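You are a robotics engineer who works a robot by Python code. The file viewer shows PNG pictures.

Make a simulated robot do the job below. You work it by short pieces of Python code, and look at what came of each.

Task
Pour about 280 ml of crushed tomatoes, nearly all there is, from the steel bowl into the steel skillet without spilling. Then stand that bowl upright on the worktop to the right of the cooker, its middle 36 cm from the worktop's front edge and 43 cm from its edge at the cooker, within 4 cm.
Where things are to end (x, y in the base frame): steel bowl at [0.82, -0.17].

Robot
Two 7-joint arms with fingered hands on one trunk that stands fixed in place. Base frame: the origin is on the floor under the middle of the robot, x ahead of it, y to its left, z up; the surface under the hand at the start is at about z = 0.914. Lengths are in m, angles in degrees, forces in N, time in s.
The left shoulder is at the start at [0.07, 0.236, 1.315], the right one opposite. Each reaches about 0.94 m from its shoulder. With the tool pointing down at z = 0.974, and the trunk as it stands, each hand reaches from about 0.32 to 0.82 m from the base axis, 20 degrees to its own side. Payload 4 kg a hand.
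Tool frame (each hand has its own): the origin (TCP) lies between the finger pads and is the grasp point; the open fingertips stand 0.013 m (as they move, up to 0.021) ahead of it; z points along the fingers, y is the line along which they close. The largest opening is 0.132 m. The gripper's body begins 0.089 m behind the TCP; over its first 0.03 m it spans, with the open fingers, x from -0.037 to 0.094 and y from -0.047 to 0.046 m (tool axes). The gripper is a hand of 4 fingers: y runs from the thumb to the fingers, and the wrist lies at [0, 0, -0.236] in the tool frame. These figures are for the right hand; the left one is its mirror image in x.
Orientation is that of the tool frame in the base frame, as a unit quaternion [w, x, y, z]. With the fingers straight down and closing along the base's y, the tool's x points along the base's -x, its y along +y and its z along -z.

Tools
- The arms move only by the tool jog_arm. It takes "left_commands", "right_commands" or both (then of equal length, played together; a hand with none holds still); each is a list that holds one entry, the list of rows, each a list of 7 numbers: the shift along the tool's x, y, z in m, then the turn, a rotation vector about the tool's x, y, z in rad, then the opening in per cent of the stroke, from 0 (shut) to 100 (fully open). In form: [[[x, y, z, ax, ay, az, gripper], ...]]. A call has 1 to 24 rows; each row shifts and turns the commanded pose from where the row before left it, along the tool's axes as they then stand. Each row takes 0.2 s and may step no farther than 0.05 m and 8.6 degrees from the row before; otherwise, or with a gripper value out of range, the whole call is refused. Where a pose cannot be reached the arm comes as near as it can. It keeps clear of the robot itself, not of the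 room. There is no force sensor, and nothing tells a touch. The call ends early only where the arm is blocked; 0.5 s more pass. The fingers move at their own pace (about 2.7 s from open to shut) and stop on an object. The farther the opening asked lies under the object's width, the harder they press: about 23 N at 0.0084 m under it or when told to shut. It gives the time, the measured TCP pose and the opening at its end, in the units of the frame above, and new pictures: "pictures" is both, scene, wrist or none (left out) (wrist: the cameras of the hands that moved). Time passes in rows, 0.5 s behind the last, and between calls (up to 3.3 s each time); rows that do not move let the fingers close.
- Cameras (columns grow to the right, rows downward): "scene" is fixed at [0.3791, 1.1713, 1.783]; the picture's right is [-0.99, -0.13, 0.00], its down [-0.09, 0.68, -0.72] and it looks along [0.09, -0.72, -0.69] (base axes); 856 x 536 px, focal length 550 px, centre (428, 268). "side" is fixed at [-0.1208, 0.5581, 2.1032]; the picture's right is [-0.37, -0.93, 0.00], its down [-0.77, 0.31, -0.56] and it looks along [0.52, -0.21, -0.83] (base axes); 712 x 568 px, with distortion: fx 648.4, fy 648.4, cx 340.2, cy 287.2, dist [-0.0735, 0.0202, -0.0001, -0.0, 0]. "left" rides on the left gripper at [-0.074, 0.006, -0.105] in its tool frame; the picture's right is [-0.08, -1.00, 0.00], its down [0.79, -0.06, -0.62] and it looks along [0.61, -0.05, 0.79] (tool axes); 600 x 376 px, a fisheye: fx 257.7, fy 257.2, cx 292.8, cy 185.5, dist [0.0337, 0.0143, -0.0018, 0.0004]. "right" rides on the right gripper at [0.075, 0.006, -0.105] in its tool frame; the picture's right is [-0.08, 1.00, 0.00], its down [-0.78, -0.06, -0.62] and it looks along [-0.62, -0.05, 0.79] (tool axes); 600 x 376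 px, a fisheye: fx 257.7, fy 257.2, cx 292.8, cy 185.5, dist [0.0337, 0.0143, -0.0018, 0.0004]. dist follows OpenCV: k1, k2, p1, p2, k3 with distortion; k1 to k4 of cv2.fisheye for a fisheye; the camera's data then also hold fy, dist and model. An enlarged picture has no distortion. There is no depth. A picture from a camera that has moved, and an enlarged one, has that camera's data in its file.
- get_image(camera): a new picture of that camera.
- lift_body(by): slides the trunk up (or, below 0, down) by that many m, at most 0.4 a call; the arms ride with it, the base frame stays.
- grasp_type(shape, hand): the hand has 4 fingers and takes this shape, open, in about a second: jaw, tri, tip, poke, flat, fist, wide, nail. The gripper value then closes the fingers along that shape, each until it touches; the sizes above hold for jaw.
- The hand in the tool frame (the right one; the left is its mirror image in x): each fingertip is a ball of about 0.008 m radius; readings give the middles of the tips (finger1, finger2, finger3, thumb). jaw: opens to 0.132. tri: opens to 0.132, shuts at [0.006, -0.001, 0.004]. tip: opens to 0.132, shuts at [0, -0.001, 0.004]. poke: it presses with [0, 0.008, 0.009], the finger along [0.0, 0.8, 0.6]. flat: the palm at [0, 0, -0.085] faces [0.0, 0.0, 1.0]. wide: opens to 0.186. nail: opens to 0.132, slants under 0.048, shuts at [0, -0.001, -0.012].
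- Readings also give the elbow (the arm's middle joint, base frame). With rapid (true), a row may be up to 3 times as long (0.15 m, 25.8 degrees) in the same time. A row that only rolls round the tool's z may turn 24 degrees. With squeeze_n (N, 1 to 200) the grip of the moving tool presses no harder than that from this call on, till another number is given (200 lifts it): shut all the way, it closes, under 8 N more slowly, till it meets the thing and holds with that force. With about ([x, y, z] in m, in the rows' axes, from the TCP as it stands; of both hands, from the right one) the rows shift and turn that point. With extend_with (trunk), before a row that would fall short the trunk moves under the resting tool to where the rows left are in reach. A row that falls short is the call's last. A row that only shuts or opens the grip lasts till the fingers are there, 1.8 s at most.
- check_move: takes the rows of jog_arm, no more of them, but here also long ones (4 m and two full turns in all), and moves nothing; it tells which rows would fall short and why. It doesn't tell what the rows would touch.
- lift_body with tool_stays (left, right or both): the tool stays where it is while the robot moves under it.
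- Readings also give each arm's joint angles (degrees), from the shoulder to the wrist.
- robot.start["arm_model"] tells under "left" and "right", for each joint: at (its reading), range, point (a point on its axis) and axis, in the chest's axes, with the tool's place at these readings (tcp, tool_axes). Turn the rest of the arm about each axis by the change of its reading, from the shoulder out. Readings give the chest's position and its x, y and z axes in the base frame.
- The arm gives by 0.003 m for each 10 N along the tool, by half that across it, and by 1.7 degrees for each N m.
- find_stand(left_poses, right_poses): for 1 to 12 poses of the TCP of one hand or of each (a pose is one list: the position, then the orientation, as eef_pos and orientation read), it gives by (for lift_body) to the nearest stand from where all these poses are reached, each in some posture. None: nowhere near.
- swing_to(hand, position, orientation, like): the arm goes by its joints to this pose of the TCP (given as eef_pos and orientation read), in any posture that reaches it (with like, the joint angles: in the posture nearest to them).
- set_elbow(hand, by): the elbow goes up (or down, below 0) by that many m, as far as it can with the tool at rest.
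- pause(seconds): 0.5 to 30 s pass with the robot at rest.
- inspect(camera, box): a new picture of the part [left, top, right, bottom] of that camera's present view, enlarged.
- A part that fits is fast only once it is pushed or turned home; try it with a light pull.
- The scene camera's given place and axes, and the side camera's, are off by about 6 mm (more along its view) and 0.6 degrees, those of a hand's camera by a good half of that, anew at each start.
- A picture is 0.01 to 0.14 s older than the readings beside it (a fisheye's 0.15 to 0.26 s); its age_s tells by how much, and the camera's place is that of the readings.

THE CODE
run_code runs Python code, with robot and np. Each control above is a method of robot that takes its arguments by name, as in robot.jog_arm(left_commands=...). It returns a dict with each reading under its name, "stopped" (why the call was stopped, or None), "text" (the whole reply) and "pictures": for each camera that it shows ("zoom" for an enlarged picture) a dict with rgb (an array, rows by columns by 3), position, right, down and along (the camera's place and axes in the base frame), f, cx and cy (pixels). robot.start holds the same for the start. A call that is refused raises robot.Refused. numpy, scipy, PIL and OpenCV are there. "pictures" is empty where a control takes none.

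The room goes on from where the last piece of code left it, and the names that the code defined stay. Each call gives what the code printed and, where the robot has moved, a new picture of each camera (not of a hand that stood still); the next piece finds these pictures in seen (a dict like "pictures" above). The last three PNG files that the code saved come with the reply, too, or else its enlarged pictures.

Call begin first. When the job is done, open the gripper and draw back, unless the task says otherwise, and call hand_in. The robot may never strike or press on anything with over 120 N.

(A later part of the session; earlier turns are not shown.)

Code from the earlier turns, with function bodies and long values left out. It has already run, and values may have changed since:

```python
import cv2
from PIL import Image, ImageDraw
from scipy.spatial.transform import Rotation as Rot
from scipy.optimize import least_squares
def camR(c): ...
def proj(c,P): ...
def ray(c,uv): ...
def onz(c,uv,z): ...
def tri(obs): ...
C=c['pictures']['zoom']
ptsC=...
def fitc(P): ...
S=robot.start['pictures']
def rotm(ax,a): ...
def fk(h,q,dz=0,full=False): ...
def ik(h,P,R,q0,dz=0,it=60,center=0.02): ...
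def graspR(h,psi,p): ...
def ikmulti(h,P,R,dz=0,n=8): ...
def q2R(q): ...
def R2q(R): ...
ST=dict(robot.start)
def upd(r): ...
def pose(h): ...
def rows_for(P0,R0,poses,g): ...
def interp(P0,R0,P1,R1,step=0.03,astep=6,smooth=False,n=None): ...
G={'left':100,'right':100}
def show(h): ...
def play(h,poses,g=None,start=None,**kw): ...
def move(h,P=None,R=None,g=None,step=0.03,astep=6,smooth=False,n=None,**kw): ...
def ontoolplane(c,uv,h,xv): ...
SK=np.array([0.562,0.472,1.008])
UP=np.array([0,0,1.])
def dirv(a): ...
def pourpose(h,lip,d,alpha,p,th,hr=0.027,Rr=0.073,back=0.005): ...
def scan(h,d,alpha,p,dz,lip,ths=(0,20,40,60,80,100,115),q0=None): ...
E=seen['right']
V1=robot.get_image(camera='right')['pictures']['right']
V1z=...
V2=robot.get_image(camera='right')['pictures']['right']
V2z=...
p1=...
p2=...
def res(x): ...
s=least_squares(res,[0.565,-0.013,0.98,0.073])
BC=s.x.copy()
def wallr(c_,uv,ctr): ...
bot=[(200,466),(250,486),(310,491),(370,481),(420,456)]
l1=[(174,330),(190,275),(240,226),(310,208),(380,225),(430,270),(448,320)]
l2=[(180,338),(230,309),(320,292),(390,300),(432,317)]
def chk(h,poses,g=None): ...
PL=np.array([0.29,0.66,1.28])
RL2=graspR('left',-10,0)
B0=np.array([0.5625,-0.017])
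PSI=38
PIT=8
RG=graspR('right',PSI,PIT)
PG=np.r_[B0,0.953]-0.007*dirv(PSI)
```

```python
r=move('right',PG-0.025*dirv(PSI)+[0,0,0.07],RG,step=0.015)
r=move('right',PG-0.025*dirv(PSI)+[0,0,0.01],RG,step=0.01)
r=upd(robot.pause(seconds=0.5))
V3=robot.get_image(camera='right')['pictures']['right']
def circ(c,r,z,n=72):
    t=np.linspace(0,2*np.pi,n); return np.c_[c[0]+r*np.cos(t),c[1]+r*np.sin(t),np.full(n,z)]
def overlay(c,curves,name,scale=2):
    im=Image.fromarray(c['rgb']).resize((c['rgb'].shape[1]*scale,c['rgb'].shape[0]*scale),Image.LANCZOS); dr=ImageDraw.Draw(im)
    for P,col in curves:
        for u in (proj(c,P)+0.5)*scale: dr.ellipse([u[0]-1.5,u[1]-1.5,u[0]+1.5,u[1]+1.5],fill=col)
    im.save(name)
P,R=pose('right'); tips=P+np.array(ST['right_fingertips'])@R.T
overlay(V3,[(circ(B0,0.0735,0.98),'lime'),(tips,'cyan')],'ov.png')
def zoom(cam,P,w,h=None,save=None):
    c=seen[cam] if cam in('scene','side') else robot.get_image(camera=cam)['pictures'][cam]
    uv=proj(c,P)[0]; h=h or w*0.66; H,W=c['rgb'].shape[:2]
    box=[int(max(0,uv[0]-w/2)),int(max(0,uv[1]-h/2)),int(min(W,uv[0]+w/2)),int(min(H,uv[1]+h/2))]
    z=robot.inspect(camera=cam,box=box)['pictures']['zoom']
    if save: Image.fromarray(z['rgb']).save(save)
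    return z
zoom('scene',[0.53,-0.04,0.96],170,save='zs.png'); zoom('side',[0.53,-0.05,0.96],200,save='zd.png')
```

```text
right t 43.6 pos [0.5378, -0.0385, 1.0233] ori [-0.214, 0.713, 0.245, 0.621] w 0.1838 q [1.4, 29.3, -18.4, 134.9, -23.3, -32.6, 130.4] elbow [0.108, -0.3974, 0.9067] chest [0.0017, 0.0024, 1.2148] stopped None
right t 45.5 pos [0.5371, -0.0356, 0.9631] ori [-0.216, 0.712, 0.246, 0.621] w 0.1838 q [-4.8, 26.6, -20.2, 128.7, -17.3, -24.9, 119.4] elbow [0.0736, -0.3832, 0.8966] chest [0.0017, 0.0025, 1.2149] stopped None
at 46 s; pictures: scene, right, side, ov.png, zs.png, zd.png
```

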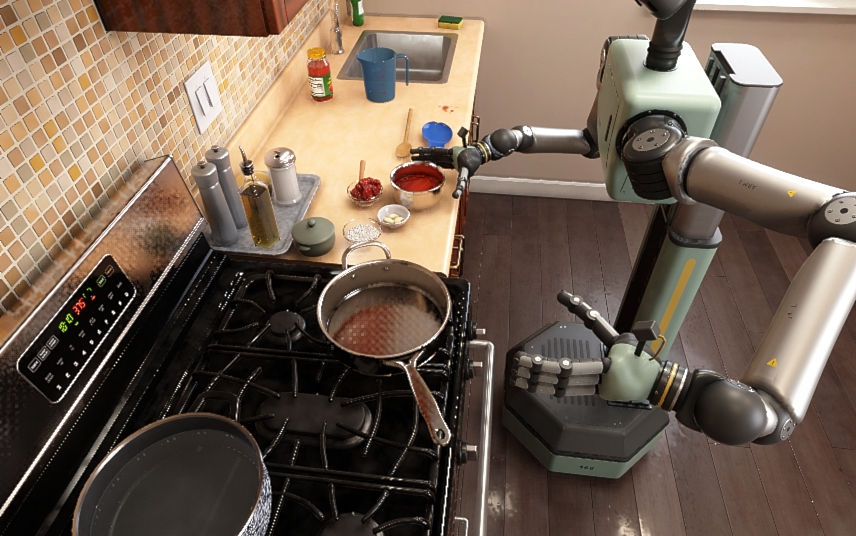

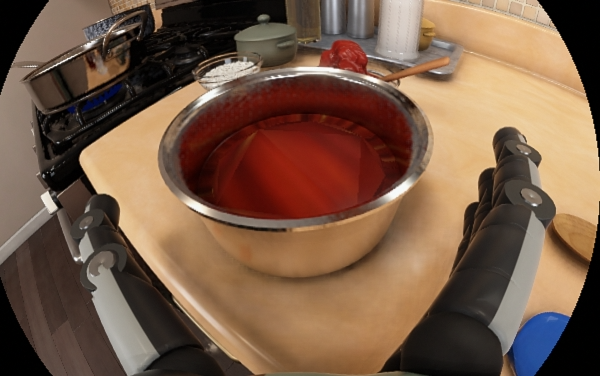

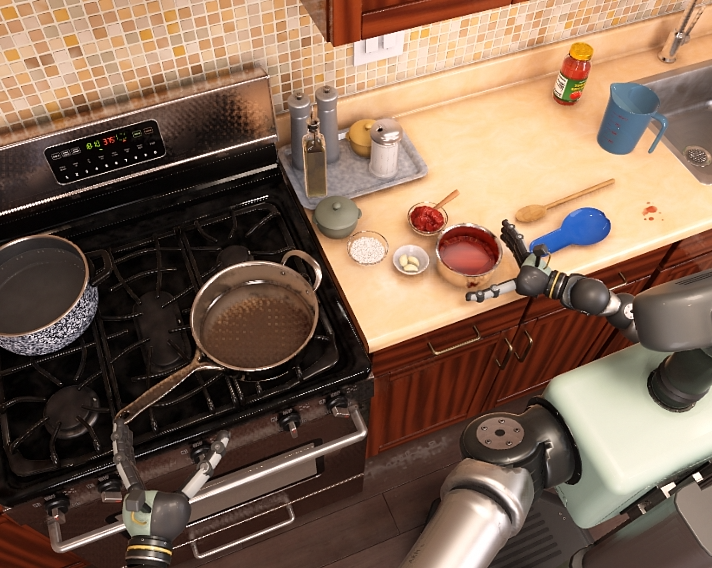

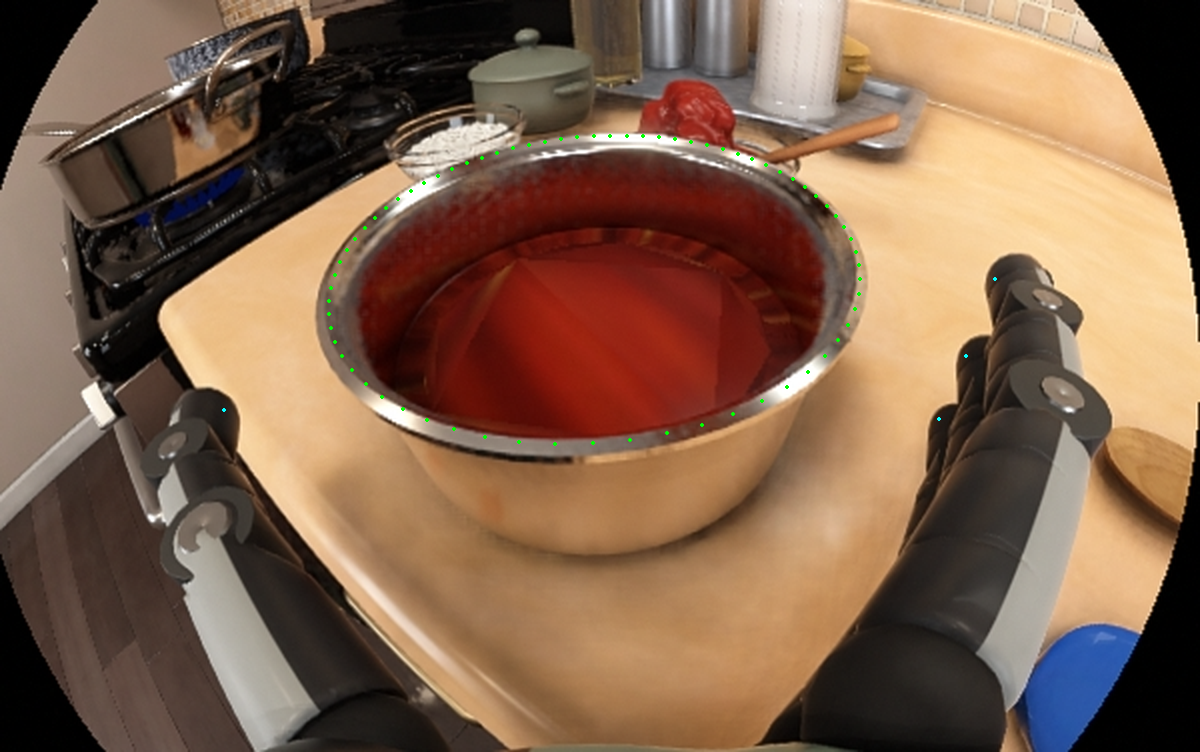

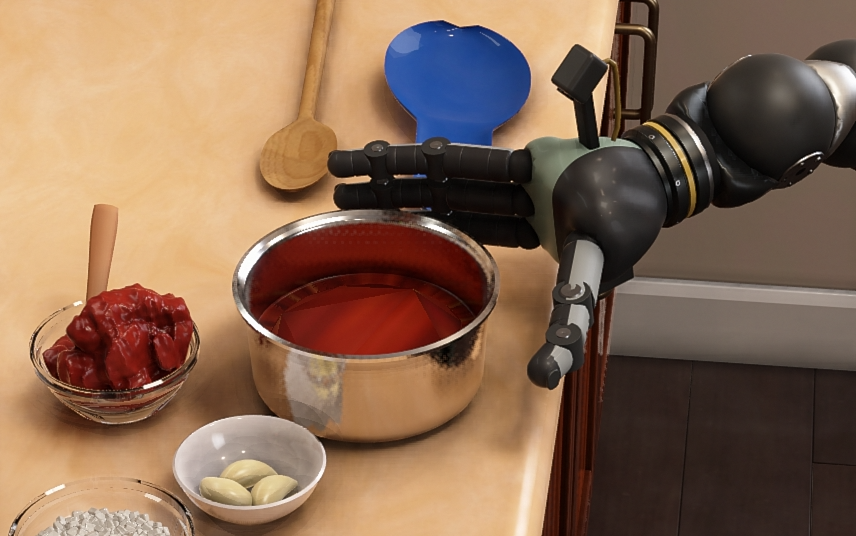

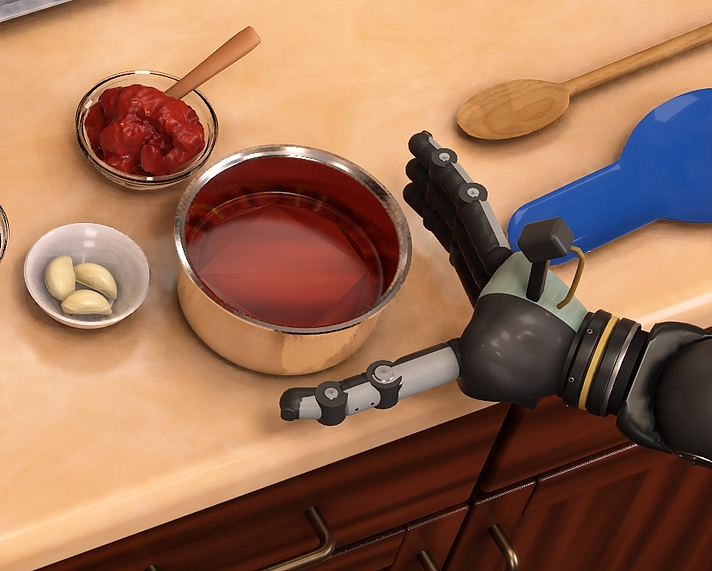

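```python
p3=np.array([(317,315),(335,258),(400,195),(500,150),(610,133),(720,146),(810,185),(860,245),(867,285),(845,345),(780,405),(690,444),(585,458),(480,449),(390,420),(335,370)])/2-0.5
def adj(c_,x,ref):
    R=camR(ref); dR=R@Rot.from_rotvec(x[3:6]).as_matrix()@R.T
    n=dict(c_); n['position']=c_['position']+R@x[:3]
    for k in('right','down','along'): n[k]=dR@c_[k]
    return n
views=[(V1z,p1,V1),(V2z,p2,V2),(C,ptsC,S['right']),(V3,p3,V3)]
def res(x):
    out=[]
    for c_,p,ref in views:
        P=onz(adj(c_,x[4:],ref),p,x[2]); out+=list((np.hypot(P[:,0]-x[0],P[:,1]-x[1])-x[3])/0.001)
    return out+list(x[4:7]/0.002)+list(x[7:10]/np.radians(0.3))
s=least_squares(res,np.r_[0.565,-0.013,0.98,0.073,np.zeros(6)],x_scale=0.001); print(s.x,np.degrees(s.x[7:]),np.std(s.fun))
print(np.sqrt(np.diag(np.linalg.inv(s.jac.T@s.jac))))
HE=s.x[4:].copy(); BC=s.x[:4].copy()
V2a=adj(V2z,HE,V2); V1a=adj(V1z,HE,V1); V3a=adj(V3,HE,V3)
for uv in [(140,338),(153,380),(168,425),(467,320),(461,360),(455,400)]: print(uv,wallr(V2a,uv,BC))
for z in(0.914,0.917,0.92): P=onz(V2a,bot,z); print(z,np.hypot(*(P[:,:2]-BC[:2]).T), np.hypot(*(onz(V3a,np.array([(500,533),(600,555),(700,530)])/2-.5,z)[:,:2]-BC[:2]).T))
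l3=np.array([(410,325),(500,250),(610,227),(720,246),(790,295)])/2-0.5
for z in(0.936,0.938,0.94,0.942):
    print(z,*[np.hypot(*(onz(c_,l,z)[:,:2]-BC[:2]).T) for c_,l in((V1a,l1),(V2a,l2),(V3a,l3))])
```

```text
[ 0.5613 -0.0169  0.9828  0.0731 -0.0001 -0.0021  0.0031  0.0069 -0.0059 -0.0053] [ 0.3981 -0.3379 -0.3064] 1.0154565836249578
[0.0012 0.0006 0.0013 0.0002 0.001  0.0005 0.0019 0.0013 0.0025 0.0027]
(140, 338) (np.float64(0.067), np.float64(0.9668))
(153, 380) (np.float64(0.0659), np.float64(0.9478))
(168, 425) (np.float64(0.0642), np.float64(0.9251))
(467, 320) (np.float64(0.0655), np.float64(0.9637))
(461, 360) (np.float64(0.065), np.float64(0.9466))
(455, 400) (np.float64(0.0644), np.float64(0.9277))
0.914 [0.0582 0.0551 0.0543 0.0553 0.0577] [0.0608 0.0597 0.0601]
0.917 [0.0599 0.0583 0.058  0.0586 0.0596] [0.0617 0.0611 0.0612]
0.92 [0.0618 0.0615 0.0617 0.0619 0.0618] [0.0627 0.0624 0.0623]
0.936 [0.0652 0.0685 0.0721 0.0725 0.0702 0.0677 0.0658] [0.0762 0.0837 0.0878 0.0836 0.0785] [0.0742 0.0813 0.0828 0.0812 0.0769]
0.938 [0.0646 0.0674 0.0705 0.0708 0.0688 0.0668 0.0654] [0.0731 0.0794 0.083  0.0795 0.0753] [0.0722 0.078  0.0793 0.0782 0.075 ]
0.94 [0.064  0.0663 0.069  0.0691 0.0674 0.0659 0.0651] [0.0702 0.0751 0.0782 0.0754 0.0722] [0.0703 0.0748 0.0757 0.0753 0.0731]
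0.942 [0.0635 0.0652 0.0674 0.0674 0.066  0.065  0.0647] [0.0673 0.0708 0.0735 0.0713 0.0693] [0.0684 0.0715 0.0722 0.0724 0.0712]
at 46 s; pictures: none, as the robot has not moved
```

```python
B0=BC[:2].copy(); PG=np.r_[B0,0.952]-0.006*dirv(PSI)
r=move('right',PG,RG,step=0.008)
P,R=pose('right')
r=play('right',[(PG,RG)]*5,g=[96,92,88,85,84]); show('right'); print(ST['right_fingertips'])
zoom('scene',[0.53,-0.04,0.96],150,save='zs.png'); zoom('side',[0.54,-0.04,0.96],170,save='zd.png')
```

```text
right t 47.2 pos [0.5559, -0.0227, 0.9517] ori [-0.211, 0.717, 0.246, 0.618] w 0.1838 q [-2.0, 23.7, -22.3, 124.4, -16.6, -25.4, 116.9] elbow [0.0876, -0.3642, 0.8928] chest [0.0016, 0.0031, 1.2153] stopped None
right t 49.9 pos [0.5563, -0.0199, 0.9509] ori [-0.213, 0.713, 0.243, 0.622] w 0.1537 q [-2.0, 23.2, -22.5, 124.1, -16.2, -24.8, 116.4] elbow [0.0899, -0.3604, 0.8892] chest [0.0015, 0.0029, 1.2153] stopped None
[[0.0231, 0.087, -0.0023], [0.0, 0.0871, -0.0035], [-0.0225, 0.0862, -0.0029], [0.0005, -0.0855, -0.0031]]
at 50 s; pictures: scene, right, side, zs.png, zd.png
```

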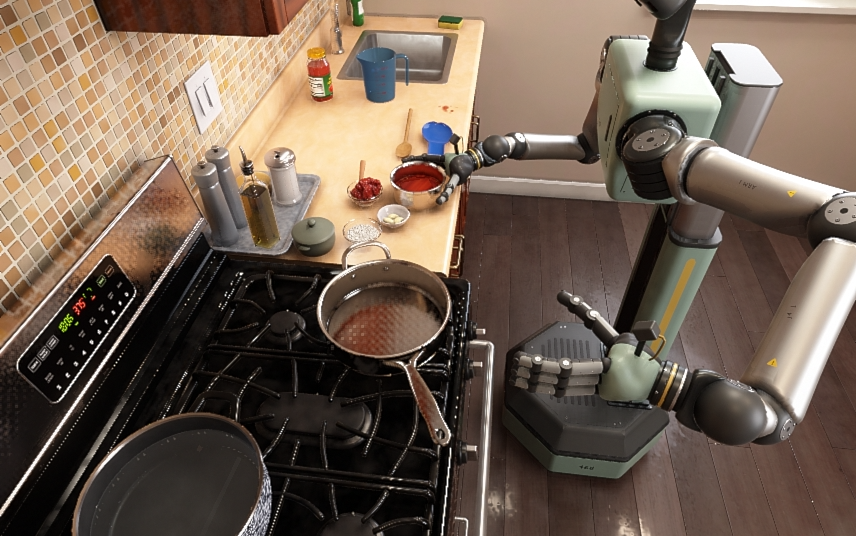

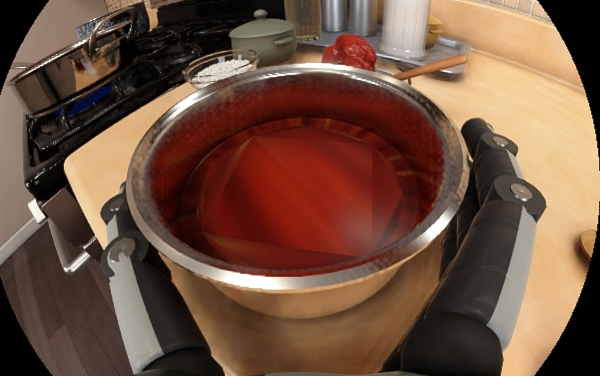

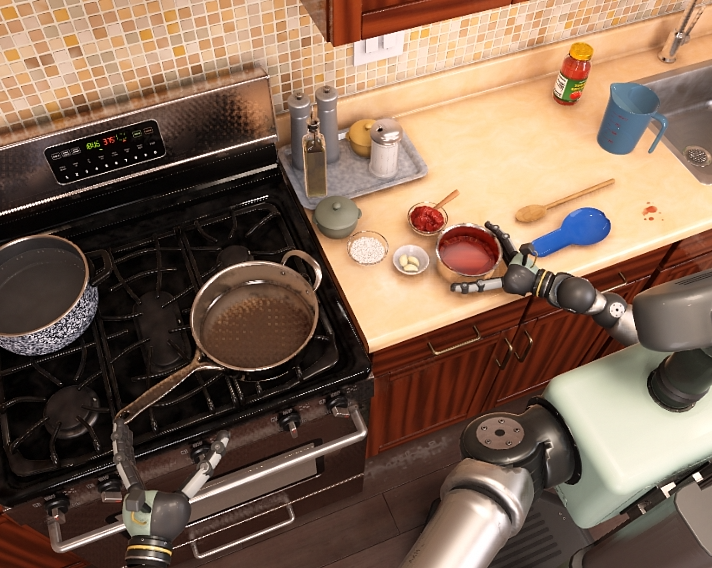

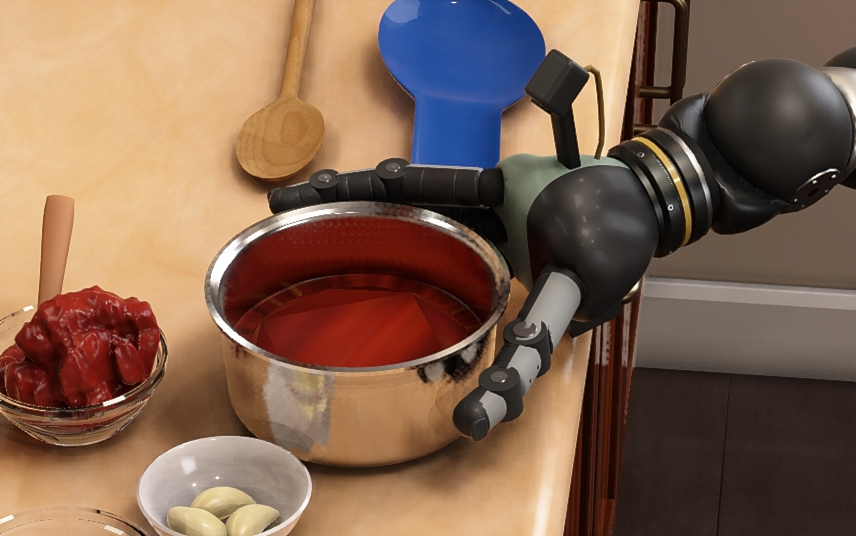

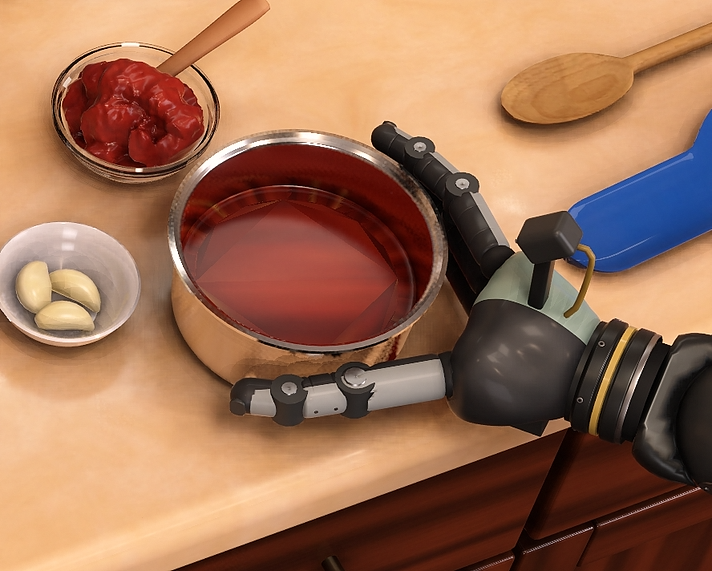

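```python
V4=seen['right']
r=play('right',[(PG,RG)]*5,g=[80,76,72,68,64]); show('right'); print(ST['right_fingertips'])
r=play('right',[(PG,RG)]*2,g=[58,58]); show('right'); print(ST['right_fingertips'])
zoom('scene',[0.53,-0.04,0.96],150,save='zs.png'); zoom('side',[0.54,-0.04,0.96],170,save='zd.png'); zoom('left',[0.54,-0.04,0.96],110,save='zl.png')
```

```text
right t 52.0 pos [0.5568, -0.0207, 0.9542] ori [-0.218, 0.712, 0.246, 0.621] w 0.1305 q [-1.6, 23.8, -22.2, 124.0, -17.2, -24.4, 117.6] elbow [0.0934, -0.3673, 0.8952] chest [0.0015, 0.0027, 1.2153] stopped None
[[0.0221, 0.0759, 0.0038], [0.0004, 0.0711, 0.0057], [-0.0231, 0.0698, 0.0065], [0.0, -0.0717, 0.0053]]
right t 52.6 pos [0.5564, -0.0204, 0.9539] ori [-0.214, 0.714, 0.245, 0.62] w 0.1301 q [-1.8, 23.5, -22.4, 124.2, -16.7, -24.9, 116.9] elbow [0.0905, -0.3633, 0.8895] chest [0.0013, 0.0014, 1.2147] stopped None
[[0.0221, 0.0759, 0.0038], [0.0004, 0.0711, 0.0057], [-0.0231, 0.0698, 0.0065], [0.0, -0.0717, 0.0053]]
at 53 s; pictures: scene, right, left, side, zs.png, zd.png, zl.png
```

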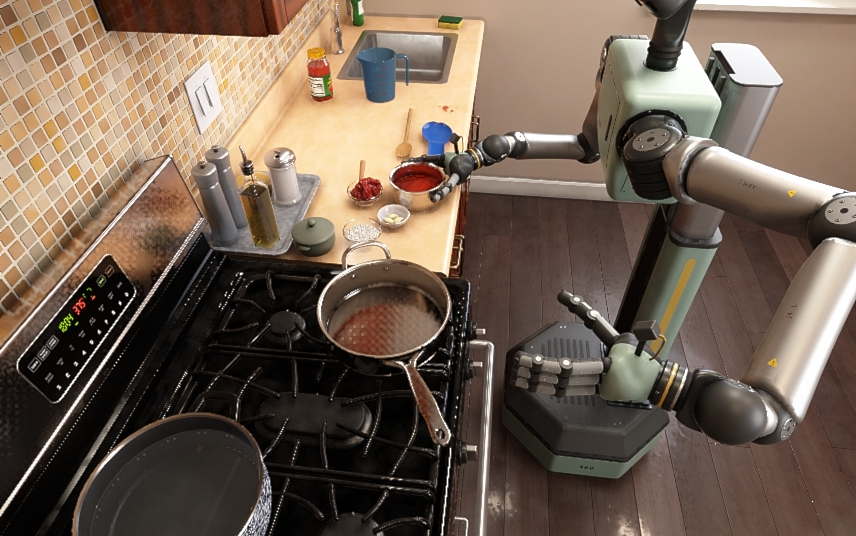

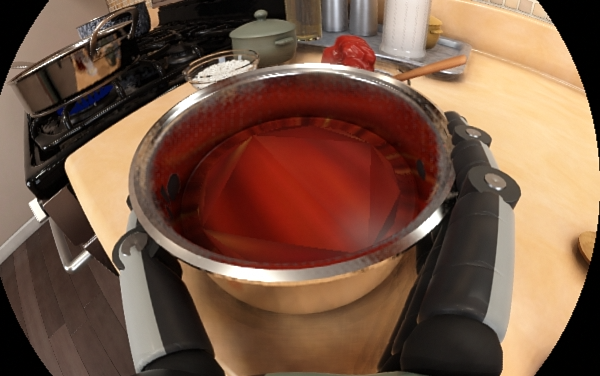

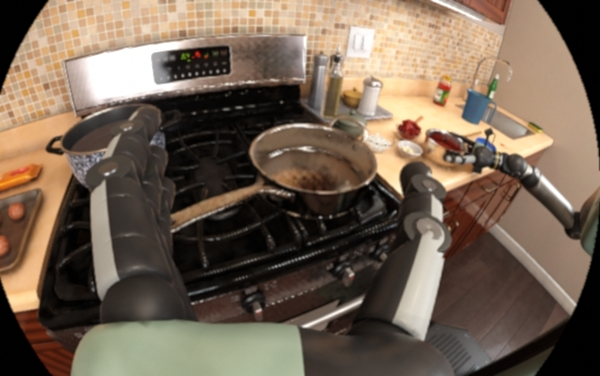

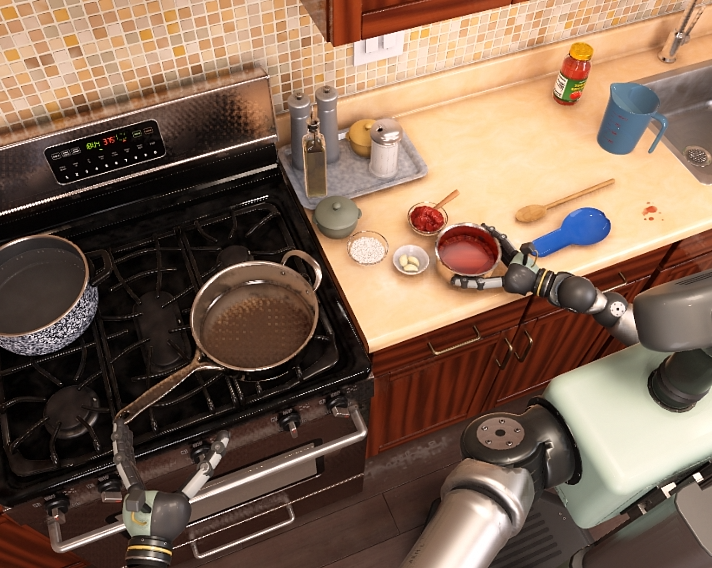

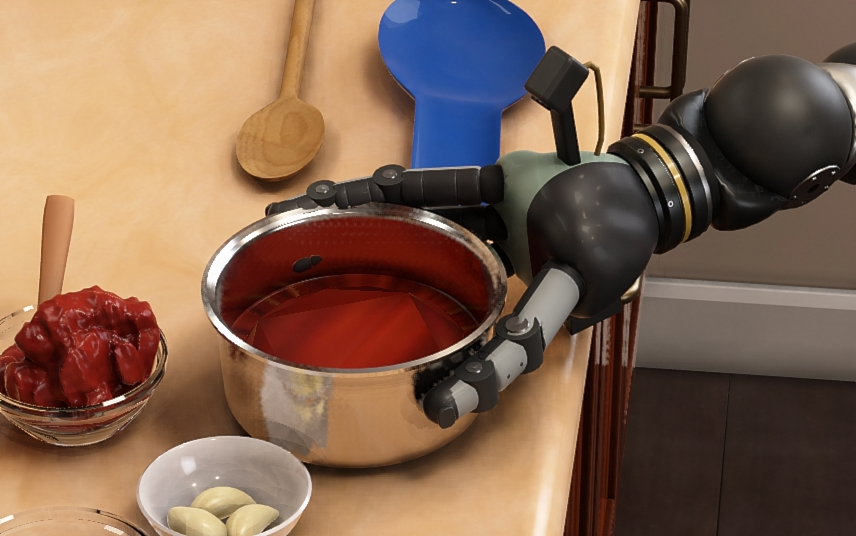

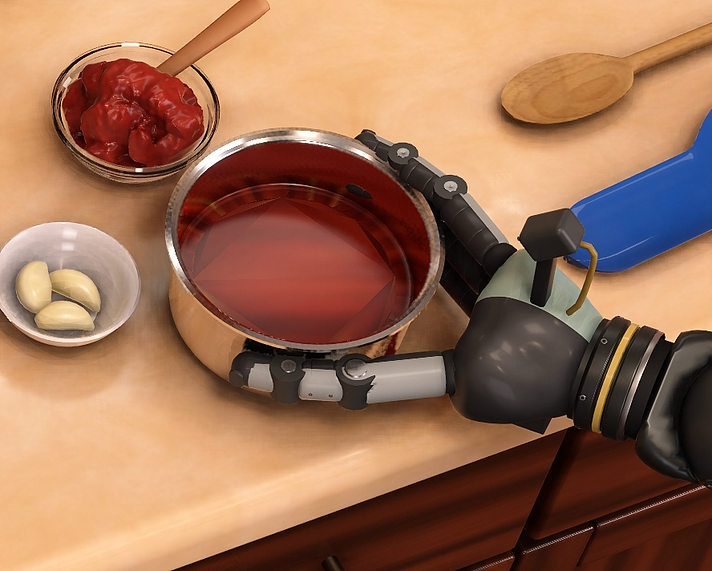

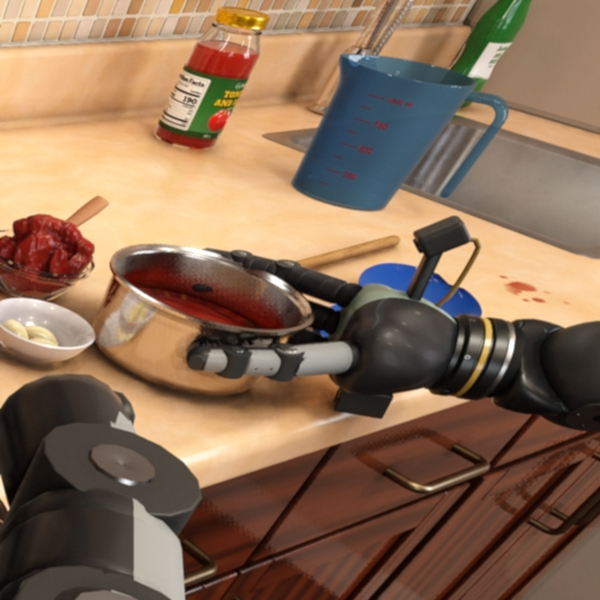

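```python
W0=seen['right']
def cmp(c0,c1,name='cmp.png'):
    a=cv2.cvtColor(c0['rgb'],cv2.COLOR_RGB2GRAY); b=cv2.cvtColor(c1['rgb'],cv2.COLOR_RGB2GRAY)
    im=np.stack([a,b,b],2); Image.fromarray(im).resize((1200,752),Image.LANCZOS).save(name)
r=move('right',PG+[0,0,0.018],RG,step=0.004)
r=upd(robot.pause(seconds=2)); print(ST['right_fingertips'],ST['right_grip_width'])
W1=robot.get_image(camera='right')['pictures']['right']; cmp(W0,W1)
zoom('left',[0.54,-0.04,0.97],90,save='zl.png')
```

```text
right t 54.1 pos [0.5556, -0.0213, 0.9693] ori [-0.212, 0.714, 0.249, 0.62] w 0.1289 q [-0.6, 24.0, -21.9, 126.2, -18.2, -27.5, 118.9] elbow [0.0953, -0.3628, 0.8918] chest [0.0016, 0.0008, 1.216] stopped None
[[0.0232, 0.0695, 0.0075], [-0.0003, 0.0688, 0.0075], [-0.0233, 0.0693, 0.0074], [-0.0002, -0.0671, 0.0062]] 0.1281
at 56 s; pictures: scene, right, left, side, cmp.png, zl.png
```

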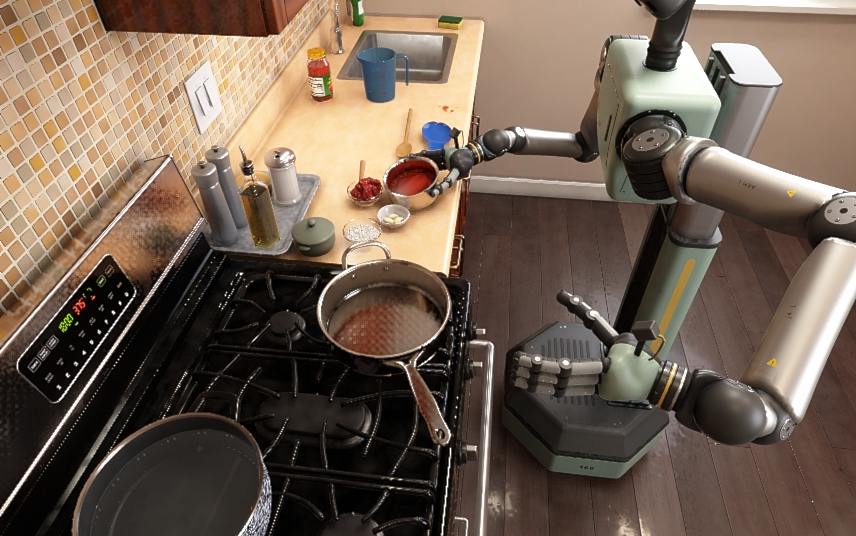

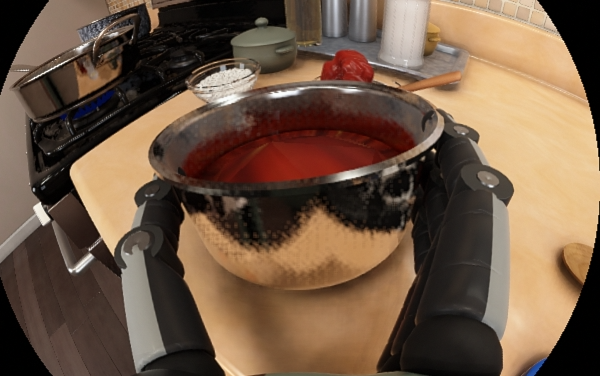

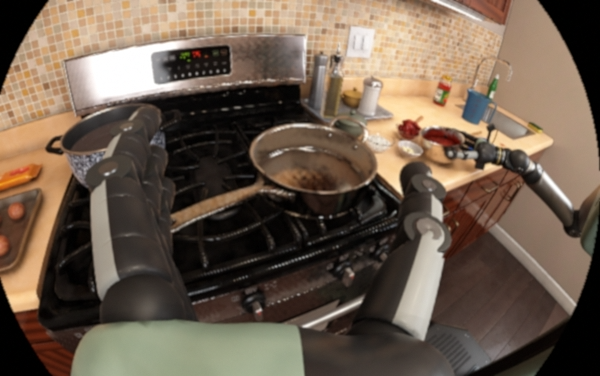

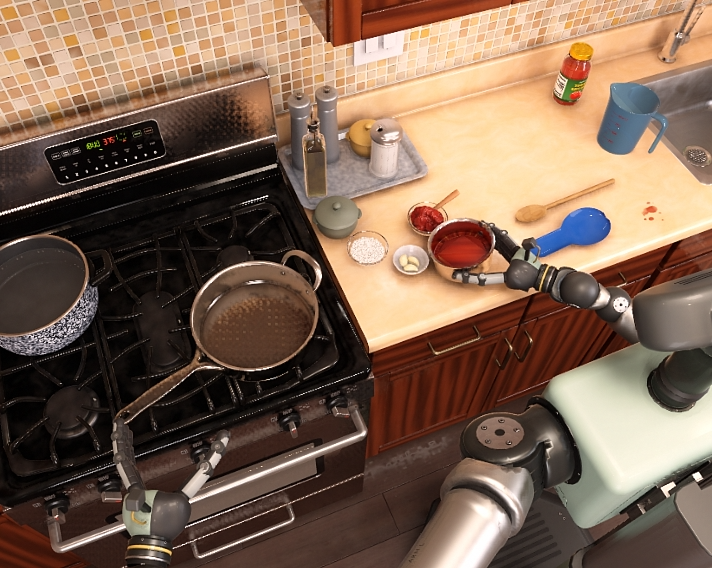

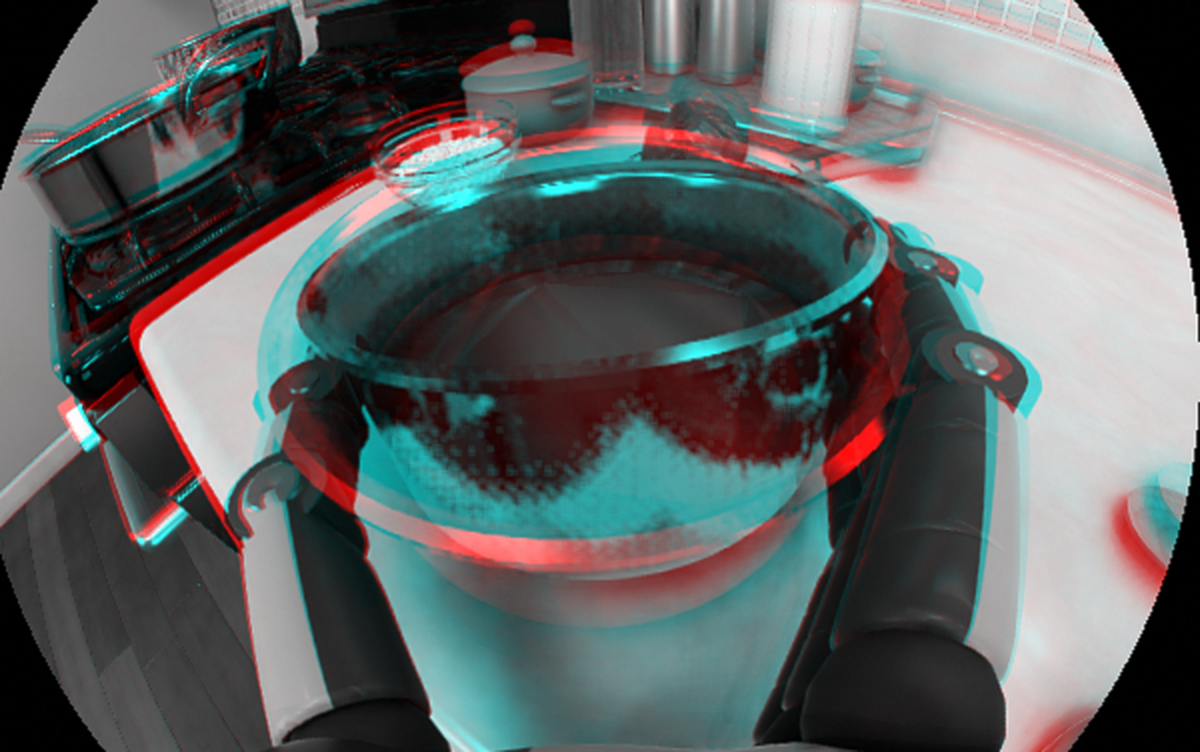

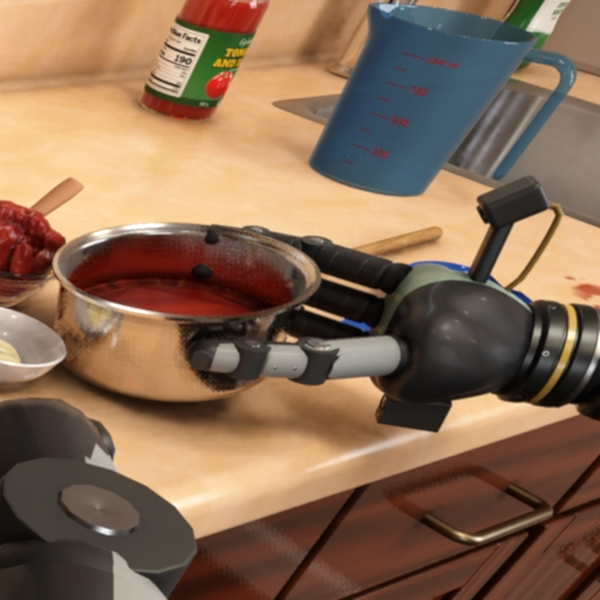

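```python
r=move('right',PG-0.008*dirv(PSI)+[0,0,0.001],RG,step=0.004)
print(ST['right_fingertips'],ST['right_grip_width'])
W2=robot.get_image(camera='right')['pictures']['right']; Image.fromarray(W2['rgb']).save('w2.png')
zoom('left',[0.55,-0.03,0.96],90,save='zl.png')
```

```text
right t 57.5 pos [0.5499, -0.0247, 0.9532] ori [-0.218, 0.709, 0.243, 0.625] w 0.1268 q [-3.4, 24.0, -21.7, 124.9, -16.3, -23.4, 116.7] elbow [0.0819, -0.3668, 0.8961] chest [0.0011, 0.0008, 1.2147] stopped None
[[0.0226, 0.0706, 0.0051], [-0.0003, 0.0688, 0.0075], [-0.0232, 0.0678, 0.0065], [0.0001, -0.0668, 0.0056]] 0.1268
at 57 s; pictures: scene, right, left, side, w2.png, zl.png
```

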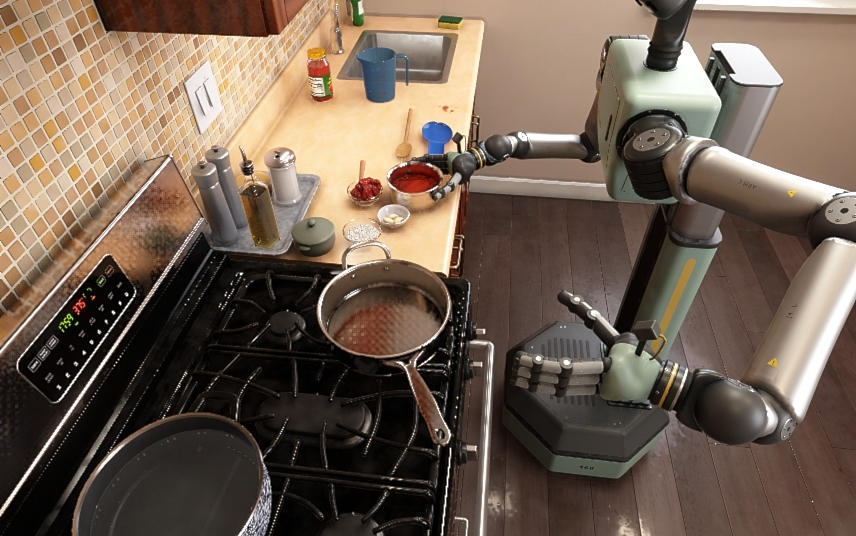

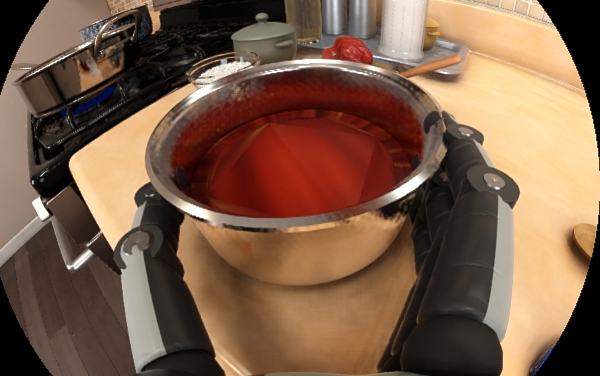

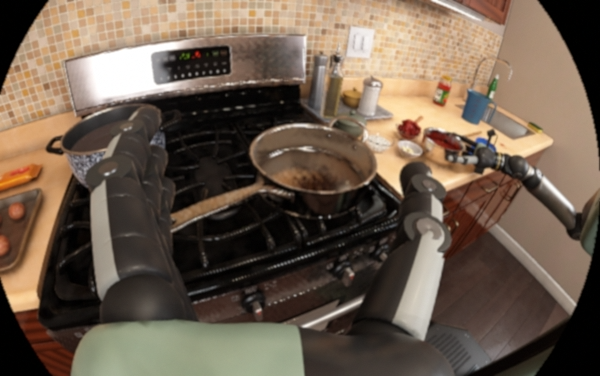

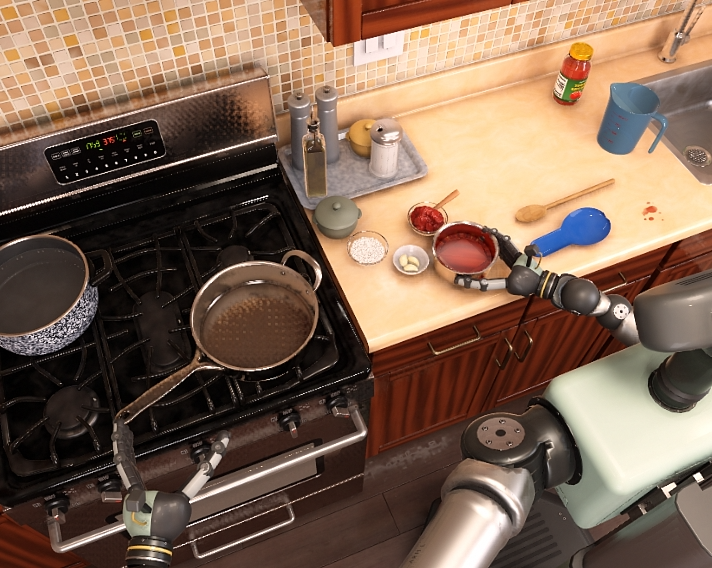

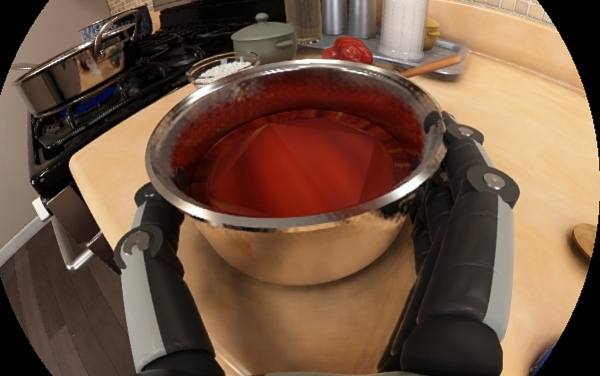

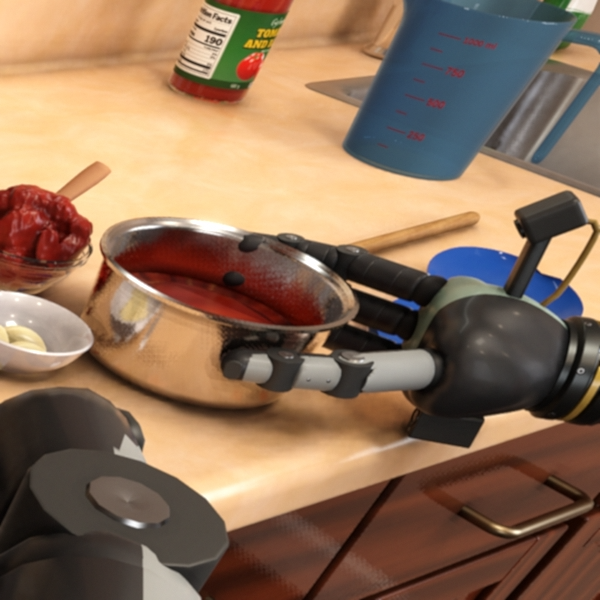

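```python
def up2(c,name): Image.fromarray(c['rgb']).resize((1200,752),Image.LANCZOS).save(name)
up2(W0,'a0.png'); up2(W1,'a1.png'); up2(W2,'a2.png')
```

```text
at 57 s; pictures: a0.png, a1.png, a2.png
```

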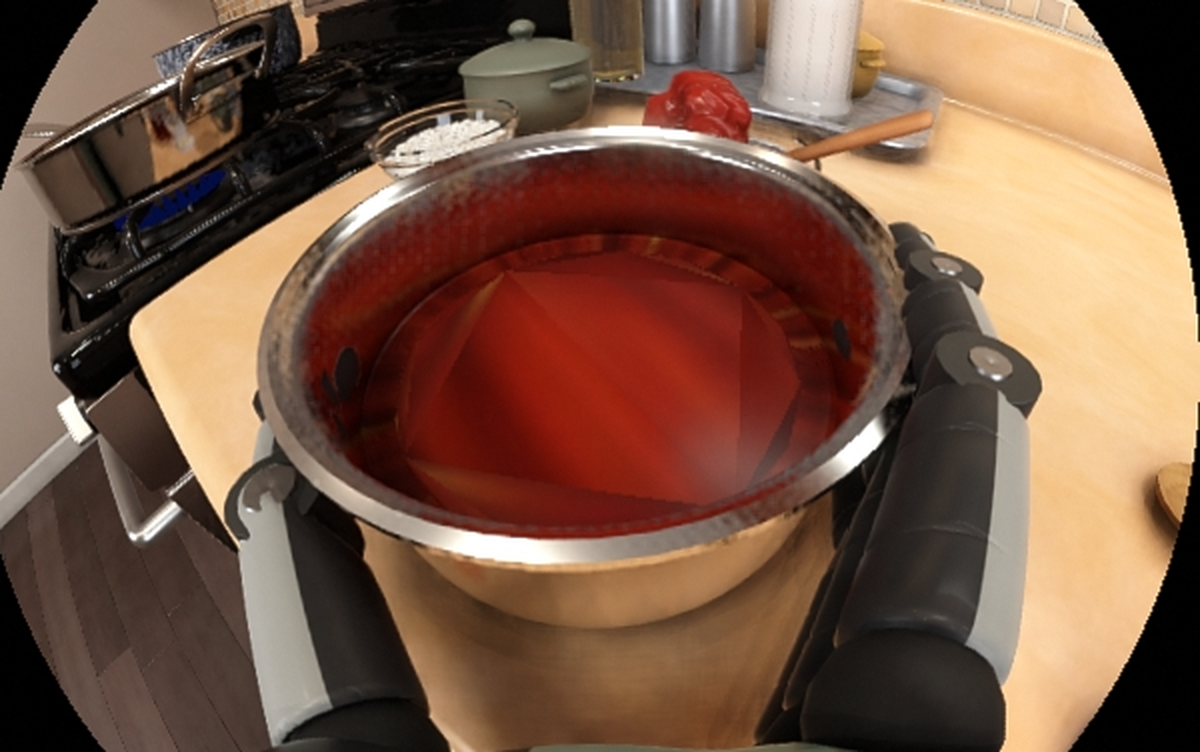

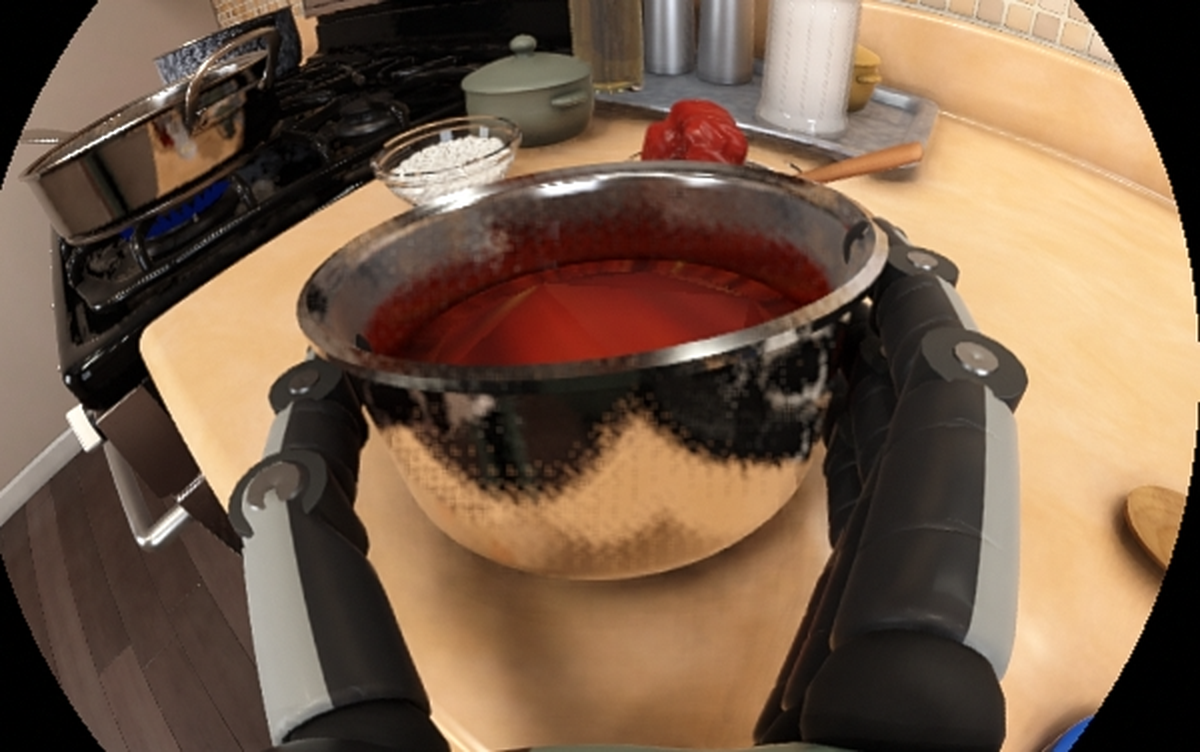

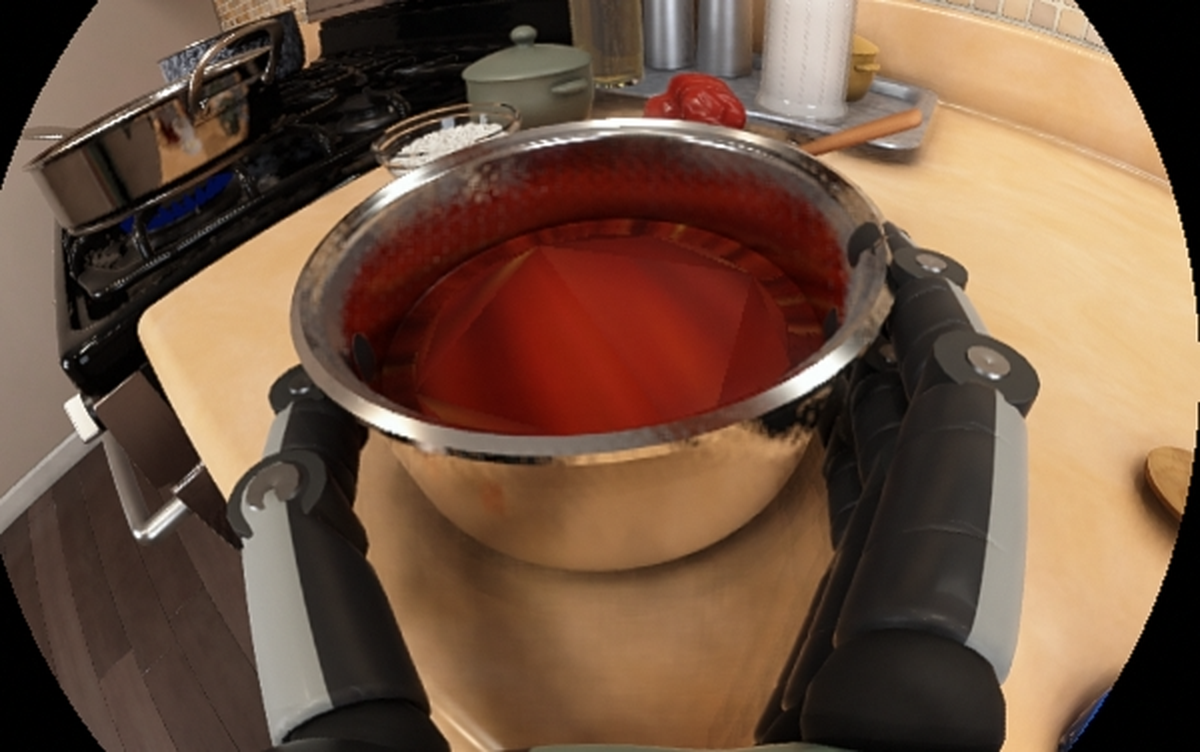

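```python
# camera in the tool frame (with the mounting correction)
Pt,Rt=pose('right'); ca=adj(W2,HE,W2)
CT=dict(ca); CT['position']=Rt.T@(ca['position']-Pt)
for k in('right','down','along'): CT[k]=Rt.T@ca[k]
print(CT['position'])
def fitrim(pts2,x0=(0.028,0,0.01,0,0),cam=None,Rr=0.0731):
    cam=cam or CT
    d=ray(cam,np.array(pts2)/2-0.5); o=cam['position']
    def ax(x):
        a,b=np.radians(x[3]),np.radians(x[4]); return np.array([np.cos(a)*np.cos(b),np.sin(b),np.sin(a)*np.cos(b)])
    def res(x):
        n=ax(x); t=((x[:3]-o)@n)/(d@n); return np.linalg.norm(o+d*t[:,None]-x[:3],axis=1)-Rr
    s=least_squares(res,np.array(x0,float),x_scale=[.001,.001,.001,1,1]); return s.x,ax(s.x),np.std(s.fun)
r0=[(258,370),(275,295),(340,218),(450,157),(610,126),(740,141),(840,188),(895,250),(912,340),(885,425),(800,505),(690,549),(560,562),(440,548),(340,503),(280,440)]
r1=[(298,315),(320,268),(400,213),(520,176),(650,160),(770,168),(855,200),(887,245),(865,285),(790,326),(680,360),(550,380),(430,380),(340,357)]
r2=[(290,315),(310,255),(380,187),(490,138),(630,118),(750,130),(840,172),(885,225),(893,285),(860,350),(780,410),(680,443),(560,456),(450,448),(360,415),(305,365)]
for rr in(r0,r1,r2):
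    x,n,e=fitrim(rr); print(x,round(e,4),'axis at finger level',x[:3]-n*x[0]/n[0])
```

```text
[ 0.0744  0.0059 -0.1007]
[ 0.0298 -0.0008  0.0056 -9.0337 -0.5047] 0.0005 axis at finger level [ 0.     -0.0006  0.0103]
[ 0.0278  0.0006  0.0253  4.1307 -2.6037] 0.0006 axis at finger level [0.     0.0019 0.0233]
[ 0.0323  0.0009  0.0198 -7.0912 -1.5386] 0.0006 axis at finger level [0.     0.0018 0.0239]
at 57 s; pictures: none, as the robot has not moved
```

```python
Pt,Rt=pose('right'); x,n,e=fitrim(r2); B1=Pt+Rt@x[:3]; print(B1,Rt@n)
r=play('right',[(Pt,Rt)]*3,g=[72,78,84])
B0=B1[:2]+0.001*dirv(PSI)[:2]
PIT=5; RG=graspR('right',PSI,PIT); PG=np.r_[B0,0.953]-0.020*dirv(PSI)
r=move('right',PG,RG,step=0.004,astep=1.5)
r=upd(robot.pause(seconds=0.5))
W3=robot.get_image(camera='right')['pictures']['right']
overlay(adj(W3,HE,W3),[(circ(B0,0.0731,0.9828),'lime')],'ov.png')
```

```text
[ 0.5692 -0.0109  0.9828] [-0.0131  0.017   0.9998]
right t 65.1 pos [0.5543, -0.0223, 0.9521] ori [-0.221, 0.699, 0.24, 0.636] w 0.1551 q [-3.6, 23.1, -22.0, 123.4, -15.1, -20.8, 114.9] elbow [0.0782, -0.3606, 0.889] chest [0.002, 0.002, 1.2145] stopped None
at 66 s; pictures: scene, right, left, side, ov.png
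```

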